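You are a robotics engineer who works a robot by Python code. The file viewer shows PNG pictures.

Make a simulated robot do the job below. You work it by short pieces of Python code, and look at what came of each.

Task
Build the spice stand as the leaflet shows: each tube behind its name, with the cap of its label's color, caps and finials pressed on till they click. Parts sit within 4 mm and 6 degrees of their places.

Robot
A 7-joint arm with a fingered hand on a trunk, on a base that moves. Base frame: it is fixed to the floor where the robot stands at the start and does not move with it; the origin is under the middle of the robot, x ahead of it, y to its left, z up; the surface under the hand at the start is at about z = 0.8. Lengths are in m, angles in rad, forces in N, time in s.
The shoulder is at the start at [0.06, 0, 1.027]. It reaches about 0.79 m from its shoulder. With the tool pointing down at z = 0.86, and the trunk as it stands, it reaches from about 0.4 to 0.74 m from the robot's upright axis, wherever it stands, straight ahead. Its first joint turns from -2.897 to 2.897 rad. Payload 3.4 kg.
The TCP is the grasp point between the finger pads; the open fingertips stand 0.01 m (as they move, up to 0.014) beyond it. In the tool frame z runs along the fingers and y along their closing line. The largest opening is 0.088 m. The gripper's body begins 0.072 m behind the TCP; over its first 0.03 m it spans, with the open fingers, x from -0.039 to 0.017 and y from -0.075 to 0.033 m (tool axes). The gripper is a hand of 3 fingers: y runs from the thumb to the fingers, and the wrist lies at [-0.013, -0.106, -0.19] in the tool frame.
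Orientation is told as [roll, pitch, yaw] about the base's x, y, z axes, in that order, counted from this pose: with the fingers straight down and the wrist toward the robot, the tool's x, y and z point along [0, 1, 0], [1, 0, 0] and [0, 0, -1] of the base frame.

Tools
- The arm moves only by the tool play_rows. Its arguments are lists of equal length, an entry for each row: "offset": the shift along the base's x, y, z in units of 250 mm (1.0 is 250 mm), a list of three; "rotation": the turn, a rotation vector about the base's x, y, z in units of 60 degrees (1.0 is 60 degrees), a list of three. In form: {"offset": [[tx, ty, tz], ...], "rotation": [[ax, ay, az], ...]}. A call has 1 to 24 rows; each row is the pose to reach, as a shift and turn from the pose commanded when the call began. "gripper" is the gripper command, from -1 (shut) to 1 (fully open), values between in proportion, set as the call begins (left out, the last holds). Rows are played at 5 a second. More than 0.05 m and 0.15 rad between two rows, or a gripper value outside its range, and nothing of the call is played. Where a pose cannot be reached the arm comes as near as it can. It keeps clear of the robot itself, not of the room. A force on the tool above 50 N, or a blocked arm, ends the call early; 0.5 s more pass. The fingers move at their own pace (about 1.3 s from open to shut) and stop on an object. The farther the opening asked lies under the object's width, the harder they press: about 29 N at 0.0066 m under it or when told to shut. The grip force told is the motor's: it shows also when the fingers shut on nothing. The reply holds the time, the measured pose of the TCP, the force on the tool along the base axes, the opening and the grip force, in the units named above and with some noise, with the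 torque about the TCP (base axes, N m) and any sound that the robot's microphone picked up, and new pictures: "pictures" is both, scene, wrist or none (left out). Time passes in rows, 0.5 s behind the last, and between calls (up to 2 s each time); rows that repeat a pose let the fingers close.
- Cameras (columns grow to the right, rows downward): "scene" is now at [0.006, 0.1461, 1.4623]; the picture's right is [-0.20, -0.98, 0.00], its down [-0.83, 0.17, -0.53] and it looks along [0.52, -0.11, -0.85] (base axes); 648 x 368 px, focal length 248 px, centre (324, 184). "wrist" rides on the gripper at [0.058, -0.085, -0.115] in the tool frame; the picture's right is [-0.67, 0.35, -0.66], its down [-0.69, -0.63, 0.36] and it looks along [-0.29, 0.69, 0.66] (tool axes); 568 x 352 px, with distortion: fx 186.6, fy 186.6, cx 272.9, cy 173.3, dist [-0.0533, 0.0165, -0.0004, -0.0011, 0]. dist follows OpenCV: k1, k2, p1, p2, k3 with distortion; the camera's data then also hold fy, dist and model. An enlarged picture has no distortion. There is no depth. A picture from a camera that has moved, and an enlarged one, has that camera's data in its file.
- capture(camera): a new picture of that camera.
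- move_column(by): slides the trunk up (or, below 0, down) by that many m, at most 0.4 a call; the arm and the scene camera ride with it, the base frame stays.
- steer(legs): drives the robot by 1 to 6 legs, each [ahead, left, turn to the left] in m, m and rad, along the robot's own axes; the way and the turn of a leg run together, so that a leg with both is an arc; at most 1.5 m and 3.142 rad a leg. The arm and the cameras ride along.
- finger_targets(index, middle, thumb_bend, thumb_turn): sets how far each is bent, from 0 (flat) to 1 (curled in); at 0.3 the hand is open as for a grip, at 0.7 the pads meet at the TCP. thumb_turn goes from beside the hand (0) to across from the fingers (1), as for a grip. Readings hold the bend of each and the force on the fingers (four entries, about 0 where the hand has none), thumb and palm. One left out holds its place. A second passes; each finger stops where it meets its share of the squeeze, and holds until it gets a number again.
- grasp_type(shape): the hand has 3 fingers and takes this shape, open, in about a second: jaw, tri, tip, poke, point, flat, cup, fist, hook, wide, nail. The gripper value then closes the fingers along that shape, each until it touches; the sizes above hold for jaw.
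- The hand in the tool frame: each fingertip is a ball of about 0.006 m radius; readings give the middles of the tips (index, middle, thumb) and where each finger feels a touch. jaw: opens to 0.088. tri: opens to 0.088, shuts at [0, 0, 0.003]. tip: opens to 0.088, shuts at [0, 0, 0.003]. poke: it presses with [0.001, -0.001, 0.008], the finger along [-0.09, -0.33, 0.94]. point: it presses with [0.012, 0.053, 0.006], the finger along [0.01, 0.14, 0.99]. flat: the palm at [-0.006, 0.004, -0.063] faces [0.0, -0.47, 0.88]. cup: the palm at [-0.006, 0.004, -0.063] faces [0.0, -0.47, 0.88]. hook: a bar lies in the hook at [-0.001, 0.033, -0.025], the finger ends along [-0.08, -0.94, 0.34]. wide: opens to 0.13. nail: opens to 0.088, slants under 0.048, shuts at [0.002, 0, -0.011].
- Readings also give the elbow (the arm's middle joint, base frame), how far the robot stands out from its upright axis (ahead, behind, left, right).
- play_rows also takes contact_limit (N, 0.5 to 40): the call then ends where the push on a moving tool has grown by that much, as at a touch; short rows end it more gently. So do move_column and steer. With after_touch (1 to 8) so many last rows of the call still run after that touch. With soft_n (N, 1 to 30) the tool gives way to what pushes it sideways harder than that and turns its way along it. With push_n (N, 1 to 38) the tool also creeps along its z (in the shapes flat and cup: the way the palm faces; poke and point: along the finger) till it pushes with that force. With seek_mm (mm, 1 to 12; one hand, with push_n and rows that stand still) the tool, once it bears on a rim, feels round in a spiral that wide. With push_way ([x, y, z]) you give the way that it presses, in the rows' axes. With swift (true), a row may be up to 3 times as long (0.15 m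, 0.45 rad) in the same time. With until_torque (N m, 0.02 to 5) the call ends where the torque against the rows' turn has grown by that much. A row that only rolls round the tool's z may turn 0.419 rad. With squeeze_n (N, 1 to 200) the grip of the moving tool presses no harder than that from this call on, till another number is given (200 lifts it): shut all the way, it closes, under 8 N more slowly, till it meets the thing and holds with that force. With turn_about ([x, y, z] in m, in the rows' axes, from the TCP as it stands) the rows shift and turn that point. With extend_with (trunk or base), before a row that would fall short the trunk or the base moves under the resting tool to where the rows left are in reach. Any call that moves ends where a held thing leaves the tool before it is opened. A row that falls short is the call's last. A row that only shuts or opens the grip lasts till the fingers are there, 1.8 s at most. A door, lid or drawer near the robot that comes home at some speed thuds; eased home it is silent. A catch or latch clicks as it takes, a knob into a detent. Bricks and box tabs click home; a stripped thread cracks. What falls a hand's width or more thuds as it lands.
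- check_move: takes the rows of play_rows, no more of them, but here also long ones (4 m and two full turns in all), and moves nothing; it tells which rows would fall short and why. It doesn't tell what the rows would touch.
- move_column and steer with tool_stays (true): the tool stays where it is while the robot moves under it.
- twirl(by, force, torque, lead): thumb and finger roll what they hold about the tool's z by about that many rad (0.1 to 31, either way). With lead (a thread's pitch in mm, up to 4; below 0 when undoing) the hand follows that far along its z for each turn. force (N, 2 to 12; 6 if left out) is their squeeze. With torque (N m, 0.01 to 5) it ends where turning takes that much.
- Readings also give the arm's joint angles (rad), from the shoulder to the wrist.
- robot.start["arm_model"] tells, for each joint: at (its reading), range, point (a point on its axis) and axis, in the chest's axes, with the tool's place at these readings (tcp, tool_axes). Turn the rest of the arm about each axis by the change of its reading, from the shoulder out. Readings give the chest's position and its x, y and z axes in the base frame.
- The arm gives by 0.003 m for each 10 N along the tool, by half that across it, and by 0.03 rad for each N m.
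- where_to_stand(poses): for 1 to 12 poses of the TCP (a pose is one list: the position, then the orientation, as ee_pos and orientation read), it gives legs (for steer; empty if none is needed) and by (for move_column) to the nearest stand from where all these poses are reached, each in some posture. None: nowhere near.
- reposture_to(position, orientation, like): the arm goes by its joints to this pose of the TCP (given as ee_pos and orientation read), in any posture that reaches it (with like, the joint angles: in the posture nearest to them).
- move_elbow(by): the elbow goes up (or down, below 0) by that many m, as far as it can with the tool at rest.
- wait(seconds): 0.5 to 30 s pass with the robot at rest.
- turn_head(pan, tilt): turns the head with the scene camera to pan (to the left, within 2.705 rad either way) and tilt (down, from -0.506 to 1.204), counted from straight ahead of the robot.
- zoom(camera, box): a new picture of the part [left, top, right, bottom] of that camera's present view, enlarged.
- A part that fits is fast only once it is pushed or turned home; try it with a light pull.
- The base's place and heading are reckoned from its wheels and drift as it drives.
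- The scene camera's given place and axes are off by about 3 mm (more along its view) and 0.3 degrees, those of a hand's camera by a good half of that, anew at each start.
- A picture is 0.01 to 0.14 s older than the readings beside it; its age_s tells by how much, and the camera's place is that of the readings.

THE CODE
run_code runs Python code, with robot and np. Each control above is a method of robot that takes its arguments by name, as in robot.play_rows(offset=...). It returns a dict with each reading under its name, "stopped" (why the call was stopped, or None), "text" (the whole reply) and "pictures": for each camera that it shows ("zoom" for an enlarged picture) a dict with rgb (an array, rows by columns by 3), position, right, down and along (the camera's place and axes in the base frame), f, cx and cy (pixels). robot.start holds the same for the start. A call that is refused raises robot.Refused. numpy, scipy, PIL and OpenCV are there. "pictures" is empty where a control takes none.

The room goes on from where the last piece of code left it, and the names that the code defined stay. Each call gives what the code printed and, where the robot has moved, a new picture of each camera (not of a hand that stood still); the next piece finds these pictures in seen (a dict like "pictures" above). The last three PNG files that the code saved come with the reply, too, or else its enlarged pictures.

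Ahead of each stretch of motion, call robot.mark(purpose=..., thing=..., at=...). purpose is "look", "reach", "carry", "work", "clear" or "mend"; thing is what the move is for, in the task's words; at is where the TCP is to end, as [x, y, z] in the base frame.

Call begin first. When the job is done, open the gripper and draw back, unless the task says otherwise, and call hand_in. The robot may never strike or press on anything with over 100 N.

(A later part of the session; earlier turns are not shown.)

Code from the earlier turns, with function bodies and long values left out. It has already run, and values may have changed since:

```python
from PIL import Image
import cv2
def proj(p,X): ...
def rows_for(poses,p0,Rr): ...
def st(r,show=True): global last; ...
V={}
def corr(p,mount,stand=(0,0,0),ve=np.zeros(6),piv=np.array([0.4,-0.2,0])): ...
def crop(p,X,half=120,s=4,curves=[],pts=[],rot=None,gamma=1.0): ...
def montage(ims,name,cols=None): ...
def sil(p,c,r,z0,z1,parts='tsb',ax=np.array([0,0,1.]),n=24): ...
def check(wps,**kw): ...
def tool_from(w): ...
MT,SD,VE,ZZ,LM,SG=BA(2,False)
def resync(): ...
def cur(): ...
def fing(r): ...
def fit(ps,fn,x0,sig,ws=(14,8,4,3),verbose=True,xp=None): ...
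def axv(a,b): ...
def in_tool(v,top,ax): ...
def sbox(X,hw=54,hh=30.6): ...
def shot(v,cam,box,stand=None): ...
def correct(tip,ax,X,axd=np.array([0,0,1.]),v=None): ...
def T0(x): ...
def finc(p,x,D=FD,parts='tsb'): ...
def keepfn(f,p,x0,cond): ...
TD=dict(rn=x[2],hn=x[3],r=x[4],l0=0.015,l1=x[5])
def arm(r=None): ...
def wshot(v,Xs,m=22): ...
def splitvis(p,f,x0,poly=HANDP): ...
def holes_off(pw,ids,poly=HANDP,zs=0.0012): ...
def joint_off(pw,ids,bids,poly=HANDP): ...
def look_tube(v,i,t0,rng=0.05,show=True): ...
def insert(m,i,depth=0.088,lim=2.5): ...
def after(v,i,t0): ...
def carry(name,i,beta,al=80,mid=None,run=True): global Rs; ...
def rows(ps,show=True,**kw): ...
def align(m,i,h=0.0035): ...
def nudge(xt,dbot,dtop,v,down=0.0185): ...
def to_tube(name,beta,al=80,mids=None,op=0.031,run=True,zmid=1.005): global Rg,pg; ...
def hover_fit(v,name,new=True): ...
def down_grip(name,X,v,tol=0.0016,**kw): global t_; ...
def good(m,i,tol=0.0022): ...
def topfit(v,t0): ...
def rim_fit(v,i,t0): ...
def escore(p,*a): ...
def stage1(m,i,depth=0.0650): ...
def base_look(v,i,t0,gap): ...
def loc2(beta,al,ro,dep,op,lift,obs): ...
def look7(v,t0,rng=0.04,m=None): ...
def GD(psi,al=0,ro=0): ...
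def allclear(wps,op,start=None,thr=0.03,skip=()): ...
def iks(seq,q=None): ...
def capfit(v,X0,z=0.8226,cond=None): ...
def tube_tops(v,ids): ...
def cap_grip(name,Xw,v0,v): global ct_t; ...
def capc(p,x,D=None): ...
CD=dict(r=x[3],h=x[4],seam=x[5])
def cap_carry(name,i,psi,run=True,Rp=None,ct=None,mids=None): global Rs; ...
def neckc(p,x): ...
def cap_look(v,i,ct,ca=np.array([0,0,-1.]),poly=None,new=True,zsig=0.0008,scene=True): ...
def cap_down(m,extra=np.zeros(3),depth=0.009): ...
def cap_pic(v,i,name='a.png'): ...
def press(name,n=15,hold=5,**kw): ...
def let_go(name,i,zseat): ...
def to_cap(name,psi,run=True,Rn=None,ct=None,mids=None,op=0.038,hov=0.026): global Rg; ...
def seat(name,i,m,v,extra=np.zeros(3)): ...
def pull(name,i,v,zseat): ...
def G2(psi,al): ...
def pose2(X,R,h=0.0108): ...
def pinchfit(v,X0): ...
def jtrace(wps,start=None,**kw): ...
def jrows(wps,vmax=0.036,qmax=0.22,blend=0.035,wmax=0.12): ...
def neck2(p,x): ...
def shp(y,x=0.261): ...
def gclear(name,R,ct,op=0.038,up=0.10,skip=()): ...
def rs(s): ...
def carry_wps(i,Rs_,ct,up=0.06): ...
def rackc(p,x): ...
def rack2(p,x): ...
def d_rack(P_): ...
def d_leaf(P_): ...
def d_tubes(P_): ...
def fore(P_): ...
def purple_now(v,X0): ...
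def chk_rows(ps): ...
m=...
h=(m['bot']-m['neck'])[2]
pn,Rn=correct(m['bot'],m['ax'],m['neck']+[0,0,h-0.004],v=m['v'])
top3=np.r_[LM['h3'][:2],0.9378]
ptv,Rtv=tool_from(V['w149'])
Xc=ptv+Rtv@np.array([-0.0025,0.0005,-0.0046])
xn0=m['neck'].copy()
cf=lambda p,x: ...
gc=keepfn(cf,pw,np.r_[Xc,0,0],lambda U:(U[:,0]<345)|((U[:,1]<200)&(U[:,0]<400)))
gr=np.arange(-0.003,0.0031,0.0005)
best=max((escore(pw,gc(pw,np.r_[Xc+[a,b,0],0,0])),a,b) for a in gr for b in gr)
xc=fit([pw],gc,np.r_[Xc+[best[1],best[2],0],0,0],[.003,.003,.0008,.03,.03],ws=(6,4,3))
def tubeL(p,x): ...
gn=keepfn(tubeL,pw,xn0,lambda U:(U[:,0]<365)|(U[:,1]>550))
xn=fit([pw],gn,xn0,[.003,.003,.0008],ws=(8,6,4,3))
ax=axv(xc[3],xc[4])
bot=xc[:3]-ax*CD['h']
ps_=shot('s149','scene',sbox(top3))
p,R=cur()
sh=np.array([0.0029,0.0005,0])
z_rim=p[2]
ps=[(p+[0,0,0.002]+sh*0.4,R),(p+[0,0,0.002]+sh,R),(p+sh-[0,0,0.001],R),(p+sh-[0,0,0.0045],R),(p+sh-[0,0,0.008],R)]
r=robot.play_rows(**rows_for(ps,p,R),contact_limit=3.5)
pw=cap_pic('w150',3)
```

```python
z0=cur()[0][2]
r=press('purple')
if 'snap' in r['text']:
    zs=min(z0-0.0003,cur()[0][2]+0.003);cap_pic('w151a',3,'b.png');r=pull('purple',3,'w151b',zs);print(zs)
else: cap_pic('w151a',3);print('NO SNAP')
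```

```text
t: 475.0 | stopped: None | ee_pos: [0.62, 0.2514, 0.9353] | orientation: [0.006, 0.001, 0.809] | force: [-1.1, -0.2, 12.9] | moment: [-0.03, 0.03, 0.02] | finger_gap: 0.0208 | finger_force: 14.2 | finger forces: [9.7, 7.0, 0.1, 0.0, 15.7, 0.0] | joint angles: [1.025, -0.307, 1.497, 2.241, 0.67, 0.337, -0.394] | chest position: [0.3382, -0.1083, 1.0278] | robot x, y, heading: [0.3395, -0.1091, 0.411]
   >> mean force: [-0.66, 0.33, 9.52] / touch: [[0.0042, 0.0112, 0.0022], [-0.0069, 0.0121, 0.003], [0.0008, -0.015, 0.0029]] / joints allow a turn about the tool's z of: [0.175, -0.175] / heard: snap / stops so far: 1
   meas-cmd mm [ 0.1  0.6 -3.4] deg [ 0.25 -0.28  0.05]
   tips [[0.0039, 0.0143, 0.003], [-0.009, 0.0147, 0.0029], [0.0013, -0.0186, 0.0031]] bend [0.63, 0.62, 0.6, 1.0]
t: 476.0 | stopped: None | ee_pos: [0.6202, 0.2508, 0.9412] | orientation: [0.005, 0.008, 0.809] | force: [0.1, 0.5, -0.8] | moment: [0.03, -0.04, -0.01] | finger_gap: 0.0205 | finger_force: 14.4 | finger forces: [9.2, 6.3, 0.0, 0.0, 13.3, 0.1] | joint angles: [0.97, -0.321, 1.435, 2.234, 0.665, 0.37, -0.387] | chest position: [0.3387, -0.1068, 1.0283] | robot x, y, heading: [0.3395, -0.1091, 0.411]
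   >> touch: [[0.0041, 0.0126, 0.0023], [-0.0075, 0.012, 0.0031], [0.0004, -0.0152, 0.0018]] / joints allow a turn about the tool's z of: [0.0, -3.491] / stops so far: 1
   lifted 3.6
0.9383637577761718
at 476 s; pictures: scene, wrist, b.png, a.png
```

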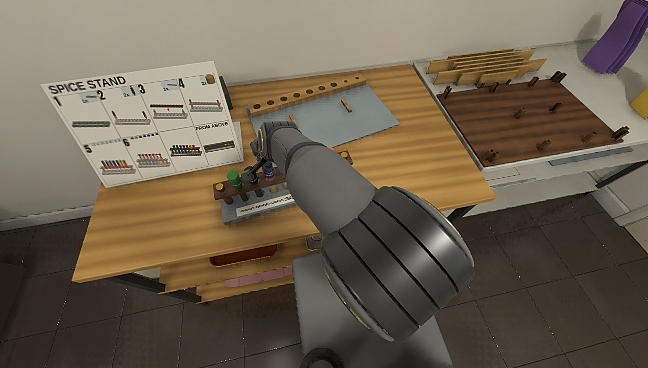

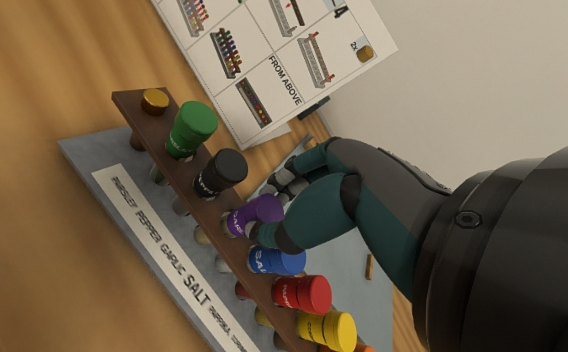

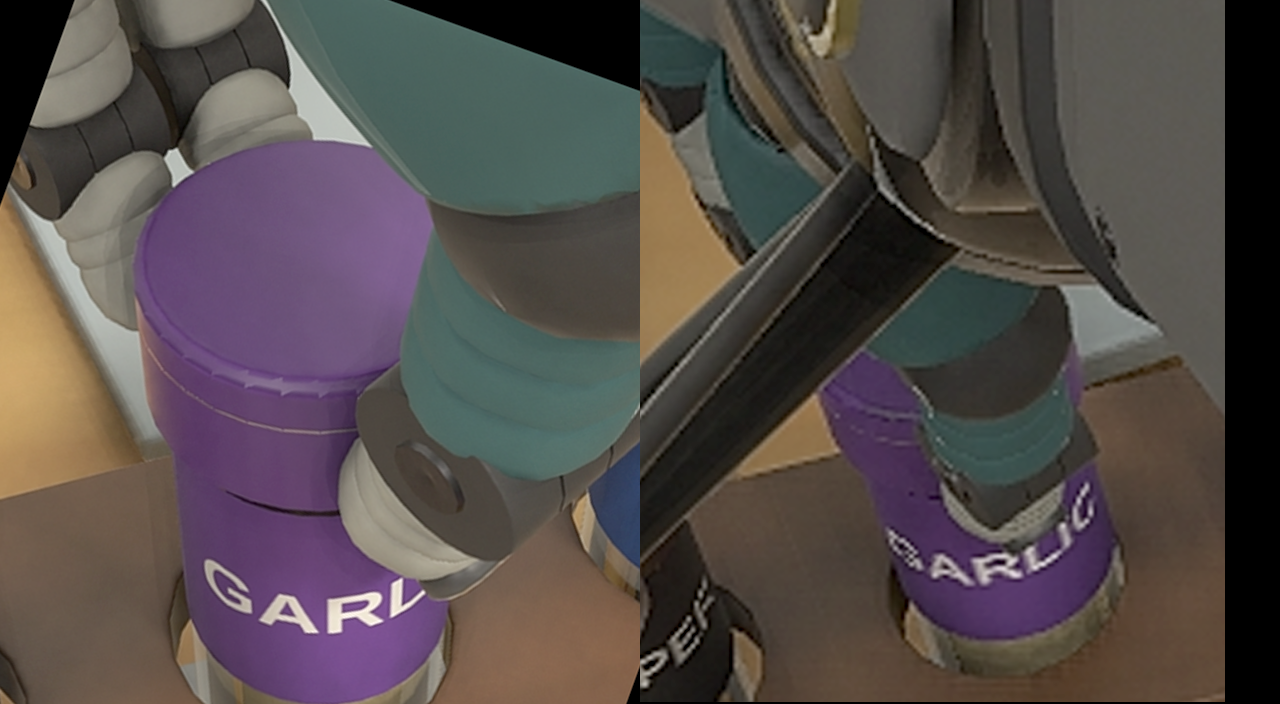

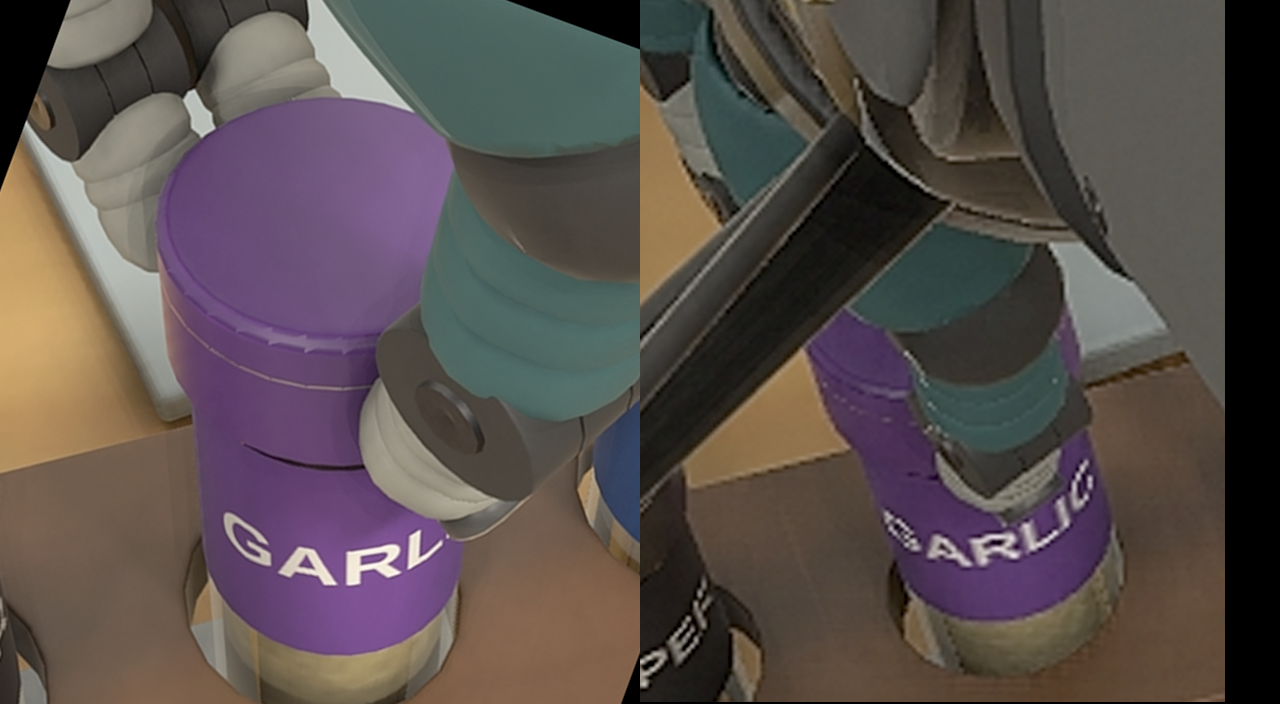

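```python
r=let_go('purple',3,zs)
p,R=cur()
cands={}
for k,(X,psi) in enumerate((([0.72,-0.36,1.02],90),([0.72,-0.36,1.02],112),([0.74,-0.30,1.03],100),([0.70,-0.42,1.02],70))):
    Re=GD(psi);wps=[(p+[0,0,0.05],R),(T0(X),Re)]
    ps=jrows(wps);print(X,psi,len(ps),chk_rows(ps)[:160]);allclear(wps,0.038,thr=0.03);cands[k]=(wps,ps)
```

```text
t: 478.2 | stopped: None | ee_pos: [0.6195, 0.2512, 0.9389] | orientation: [0.006, 0.008, 0.811] | force: [0.1, -0.3, -0.3] | moment: [0.04, 0.02, 0.02] | finger_gap: 0.0371 | finger_force: 0.1 | finger forces: [0.0, 0.0, 0.0, 0.0, 0.0, 0.0] | joint angles: [0.993, -0.314, 1.461, 2.238, 0.663, 0.356, -0.389] | chest position: [0.3386, -0.1068, 1.0284] | robot x, y, heading: [0.3395, -0.1091, 0.411]
   >> mean force: [0.04, 0.22, -0.22] / joints allow a turn about the tool's z of: [0.0, -3.665] / stops so far: 1
   meas-cmd mm [-0.1  0.   0.5] deg [-0.03  0.06 -0.01]
   tips [[0.0054, 0.024, 0.0033], [-0.0093, 0.0248, 0.0028], [0.0001, -0.0261, 0.0031]] bend [0.53, 0.53, 0.53, 1.0]
[0.72, -0.36, 1.02] 90 13 every row is in reach
   clear mm {'h2': (17.0, 'idx'), 'h3': (3.8, 'thumb'), 'h4': (22.7, 'thumb')}
[0.72, -0.36, 1.02] 112 13 every row is in reach
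   clear mm {'h2': (17.0, 'idx'), 'h3': (3.8, 'thumb'), 'h4': (22.7, 'thumb')}
[0.74, -0.3, 1.03] 100 11 every row is in reach
   clear mm {'h2': (17.0, 'idx'), 'h3': (3.8, 'thumb'), 'h4': (22.7, 'thumb')}
[0.7, -0.42, 1.02] 70 14 every row is in reach
   clear mm {'h2': (17.0, 'idx'), 'h3': (3.8, 'thumb'), 'h4': (22.7, 'thumb')}
at 478 s; pictures: scene, wrist
```

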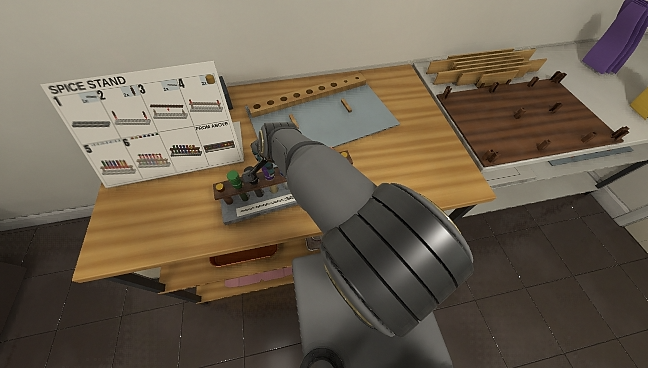

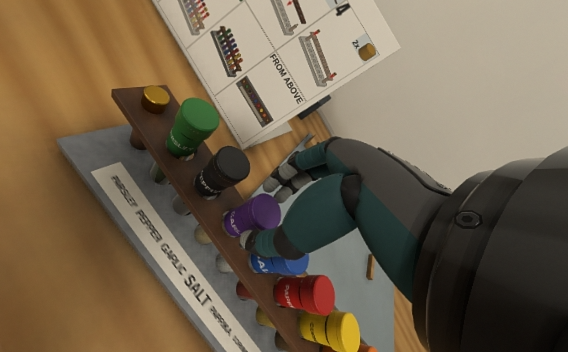

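```python
wps,ps=cands[0]
for op in (0.05,0.065,0.088): allclear(wps,op,thr=0.02)
robot.mark(purpose='clear',thing='spice stand',at=list(wps[-1][0]))
r=rows(ps,gripper=1.0);arm();fing(r)
p=robot.capture(camera='scene')['pictures']['scene'];pts=np.array([LM['cNL'],LM['cNR'],LM['cFL'],np.r_[LM['hL'][:2],0.95],np.r_[LM['hR'][:2],0.95]])
uv=proj(corr(p,MT['scene']),pts);pc=shot('sF','scene',[uv[:,0].min()-10,uv[:,1].min()-12,uv[:,0].max()+10,uv[:,1].max()+12])
Image.fromarray(cv2.resize((255*(pc['rgb']/255.)**0.8).astype(np.uint8),None,fx=1.6,fy=1.6,interpolation=cv2.INTER_CUBIC)).save('a.png')
```

```text
clear mm {'h2': (19.7, 'idx'), 'h3': (9.8, 'thumb')}
   clear mm {'h3': (17.3, 'thumb')}
   clear mm {}
t: 481.4 | stopped: None | ee_pos: [0.8074, -0.0326, 1.0197] | orientation: [0.004, -0.001, 0.427] | force: [0.3, 0.6, 0.7] | moment: [-0.03, 0.01, 0.0] | finger_gap: 0.0825 | finger_force: 0.2 | finger forces: [0.0, 0.1, 0.0, 0.0, 0.1, 0.1] | joint angles: [0.951, -0.058, 0.506, 1.991, 0.492, 0.663, -0.756] | chest position: [0.3389, -0.1073, 1.0279] | robot x, y, heading: [0.3395, -0.1091, 0.411]
   >> joints allow a turn about the tool's z of: [2.618, -2.094] / stops so far: 1
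   meas-cmd mm [ 1.  -1.2 -0.3] deg [0.22 0.   0.29]
   elbow(table) [ 0.346 -0.24   1.29 ] links [[0.322, -0.24, 1.028], [0.345, -0.243, 1.29], [0.439, -0.289, 1.286], [0.615, -0.377, 1.209]]
   tips [[0.0051, 0.0488, 0.0023], [-0.0095, 0.0505, 0.0039], [0.0, -0.0504, 0.0013]] bend [0.3, 0.3, 0.34, 0.97]
at 481 s; pictures: scene, wrist, a.png
```

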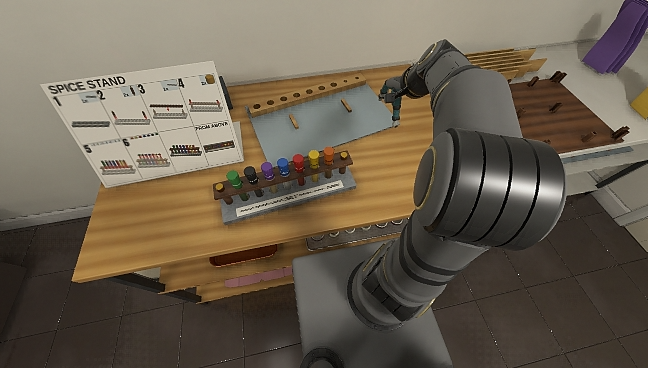

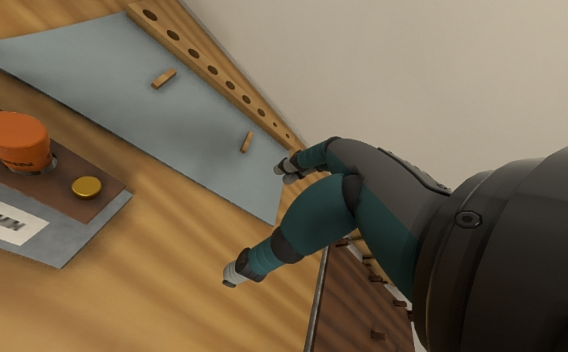

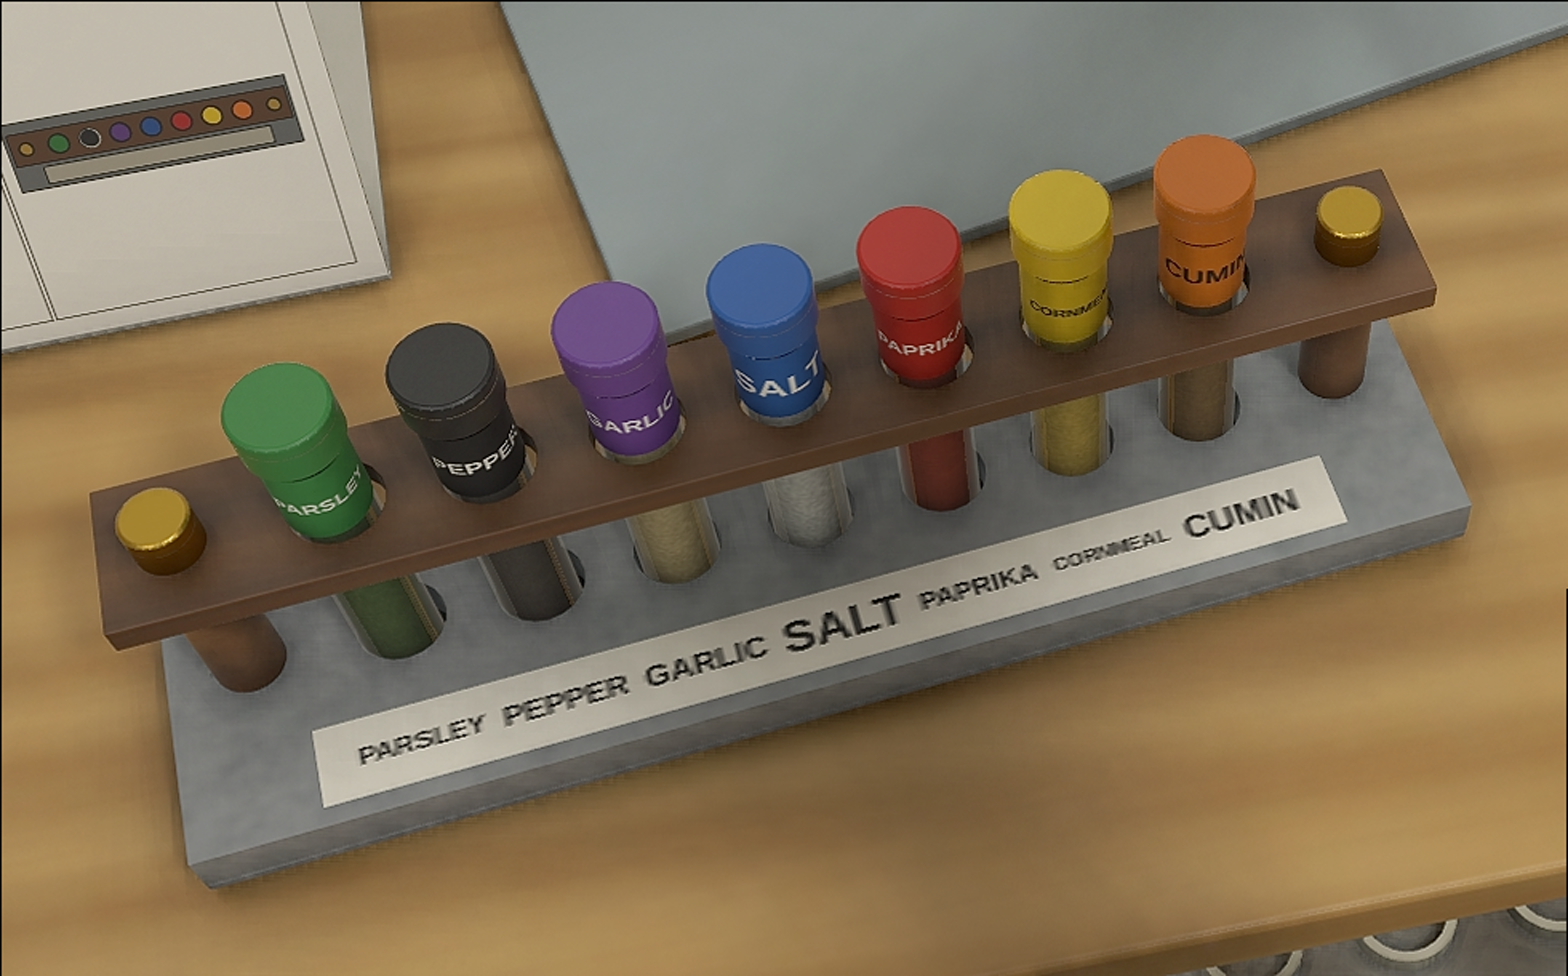

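```python
res={};cs=[]
for i in range(1,8):
    X0=np.r_[LM['h%d'%i][:2],0.9428];f=lambda p,x:capc(p,np.r_[x,0.9428])[:3]+sil(p,np.r_[x,0.9428],CD['r'],CD['seam'],0,'b',n=20)
    gr=np.arange(-0.005,0.0051,0.0005);best=max((escore(pc,f(pc,X0[:2]+[a,b])),a,b) for a in gr for b in gr)
    x=fit([pc],f,X0[:2]+best[1:],[.003,.003],ws=(6,6),verbose=False);res[i]=x-X0[:2];cs+=f(pc,x)
for k in ('hL','hR'):
    X0=np.r_[LM[k][:2],0.908];f=lambda p,x:finc(p,np.r_[x,0.908,0,0])
    try: f(pc,X0[:2])
    except Exception as e: f=lambda p,x:finc(p,np.r_[x,0.908])
    gr=np.arange(-0.005,0.0051,0.0005);best=max((escore(pc,f(pc,X0[:2]+[a,b])),a,b) for a in gr for b in gr)
    x=fit([pc],f,X0[:2]+best[1:],[.003,.003],ws=(6,6),verbose=False);res[k]=x-X0[:2];cs+=f(pc,x)
ref=(res['hL']+res['hR'])/2
print({k:(v*1000).round(1).tolist() for k,v in res.items()})
print('relative to finials',{k:(round(float(np.linalg.norm(v-ref))*1000,1)) for k,v in res.items()})
c=np.r_[LM['h4'][:2],0.91]
Image.fromarray(crop(pc,c,(450,200),1.75,gamma=0.8,curves=cs)).save('a.png')
pl=shot('sLf','scene',[35,55,250,195]);Image.fromarray(pl['rgb']).save('b.png')
```

```text
{1: [-1.6, 1.1], 2: [-1.4, 1.0], 3: [-0.5, -0.2], 4: [-0.6, 0.0], 5: [-0.7, 0.9], 6: [-0.6, 0.2], 7: [-1.0, 0.4], 'hL': [-1.0, 0.4], 'hR': [-0.4, -1.1]}
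relative to finials {1: 1.7, 2: 1.6, 3: 0.3, 4: 0.4, 5: 1.3, 6: 0.6, 7: 0.8, 'hL': 0.8, 'hR': 0.8}
at 481 s; pictures: a.png, b.png
```

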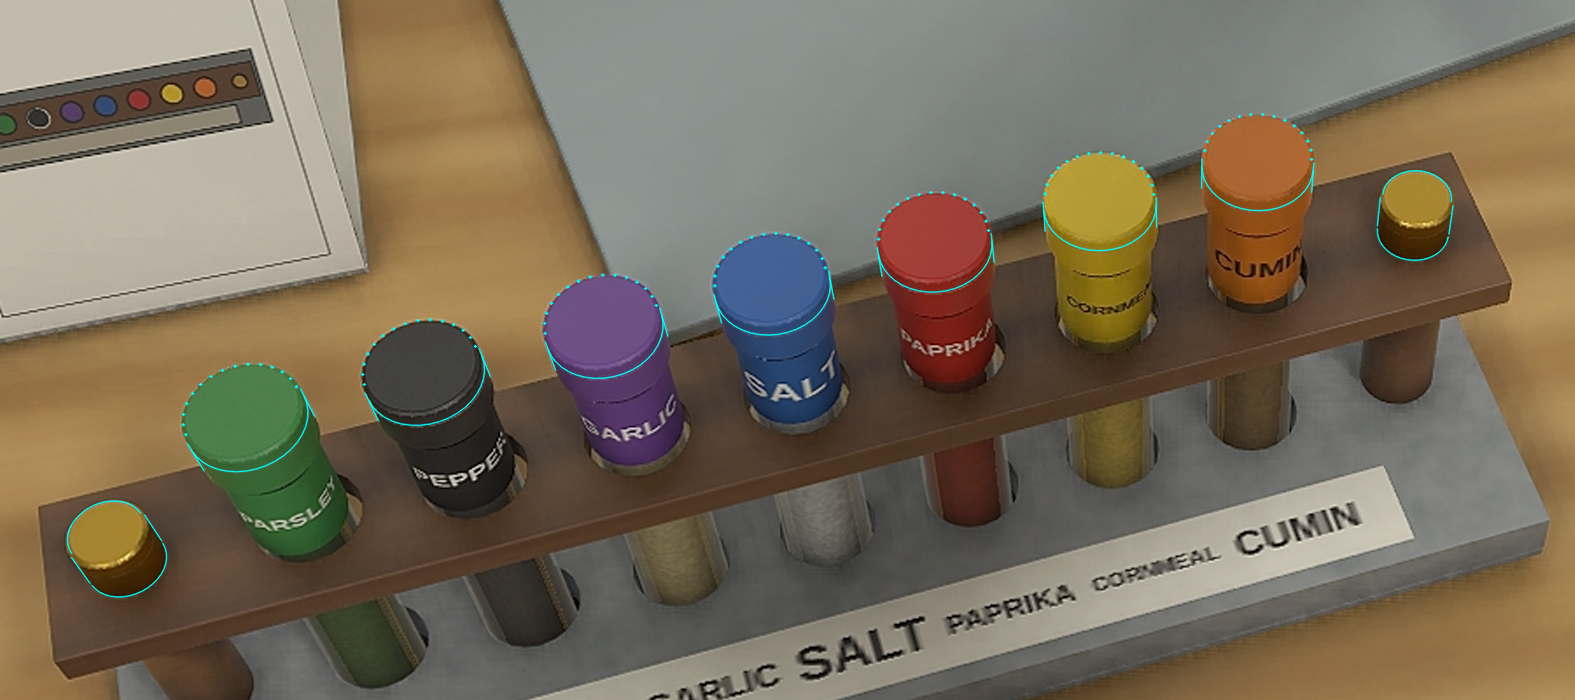

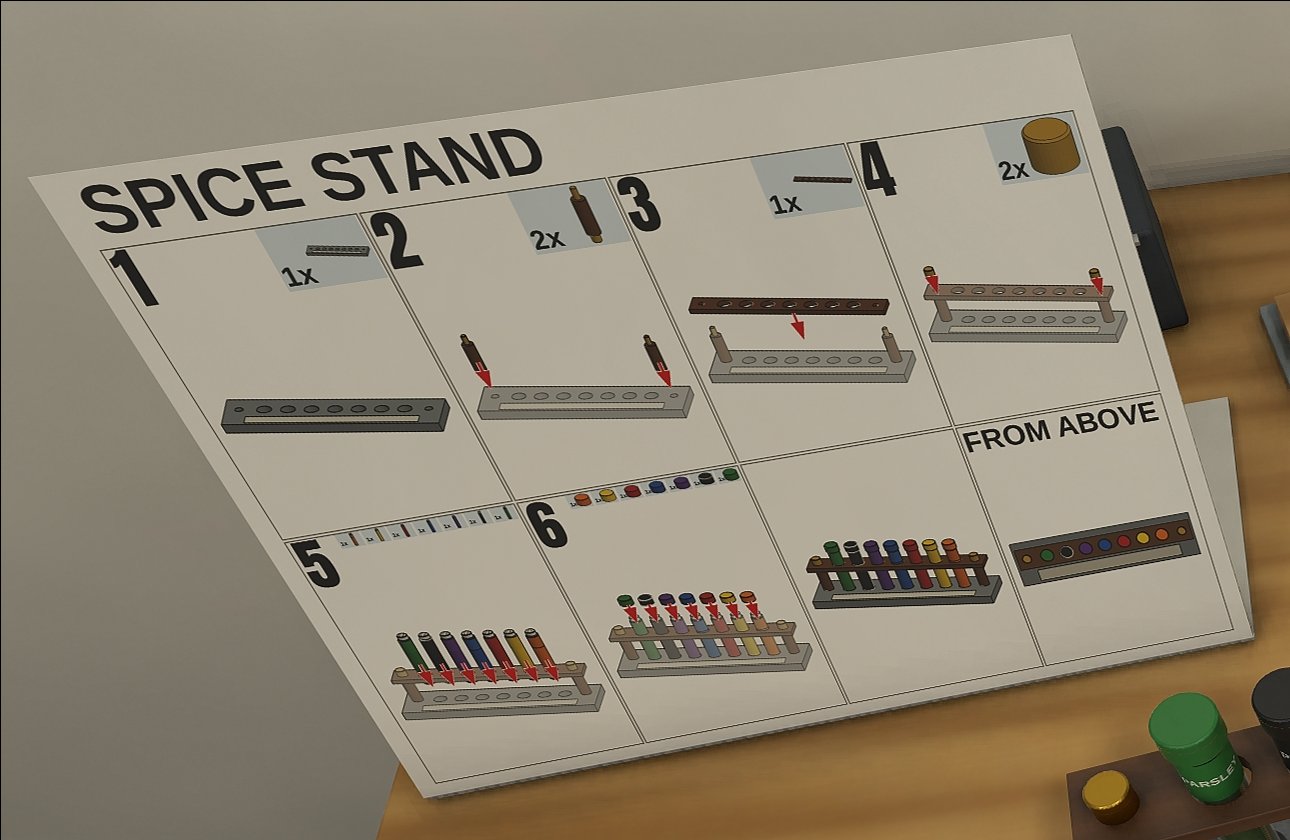

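Request:
hand_in()

```text
Handed in.
```

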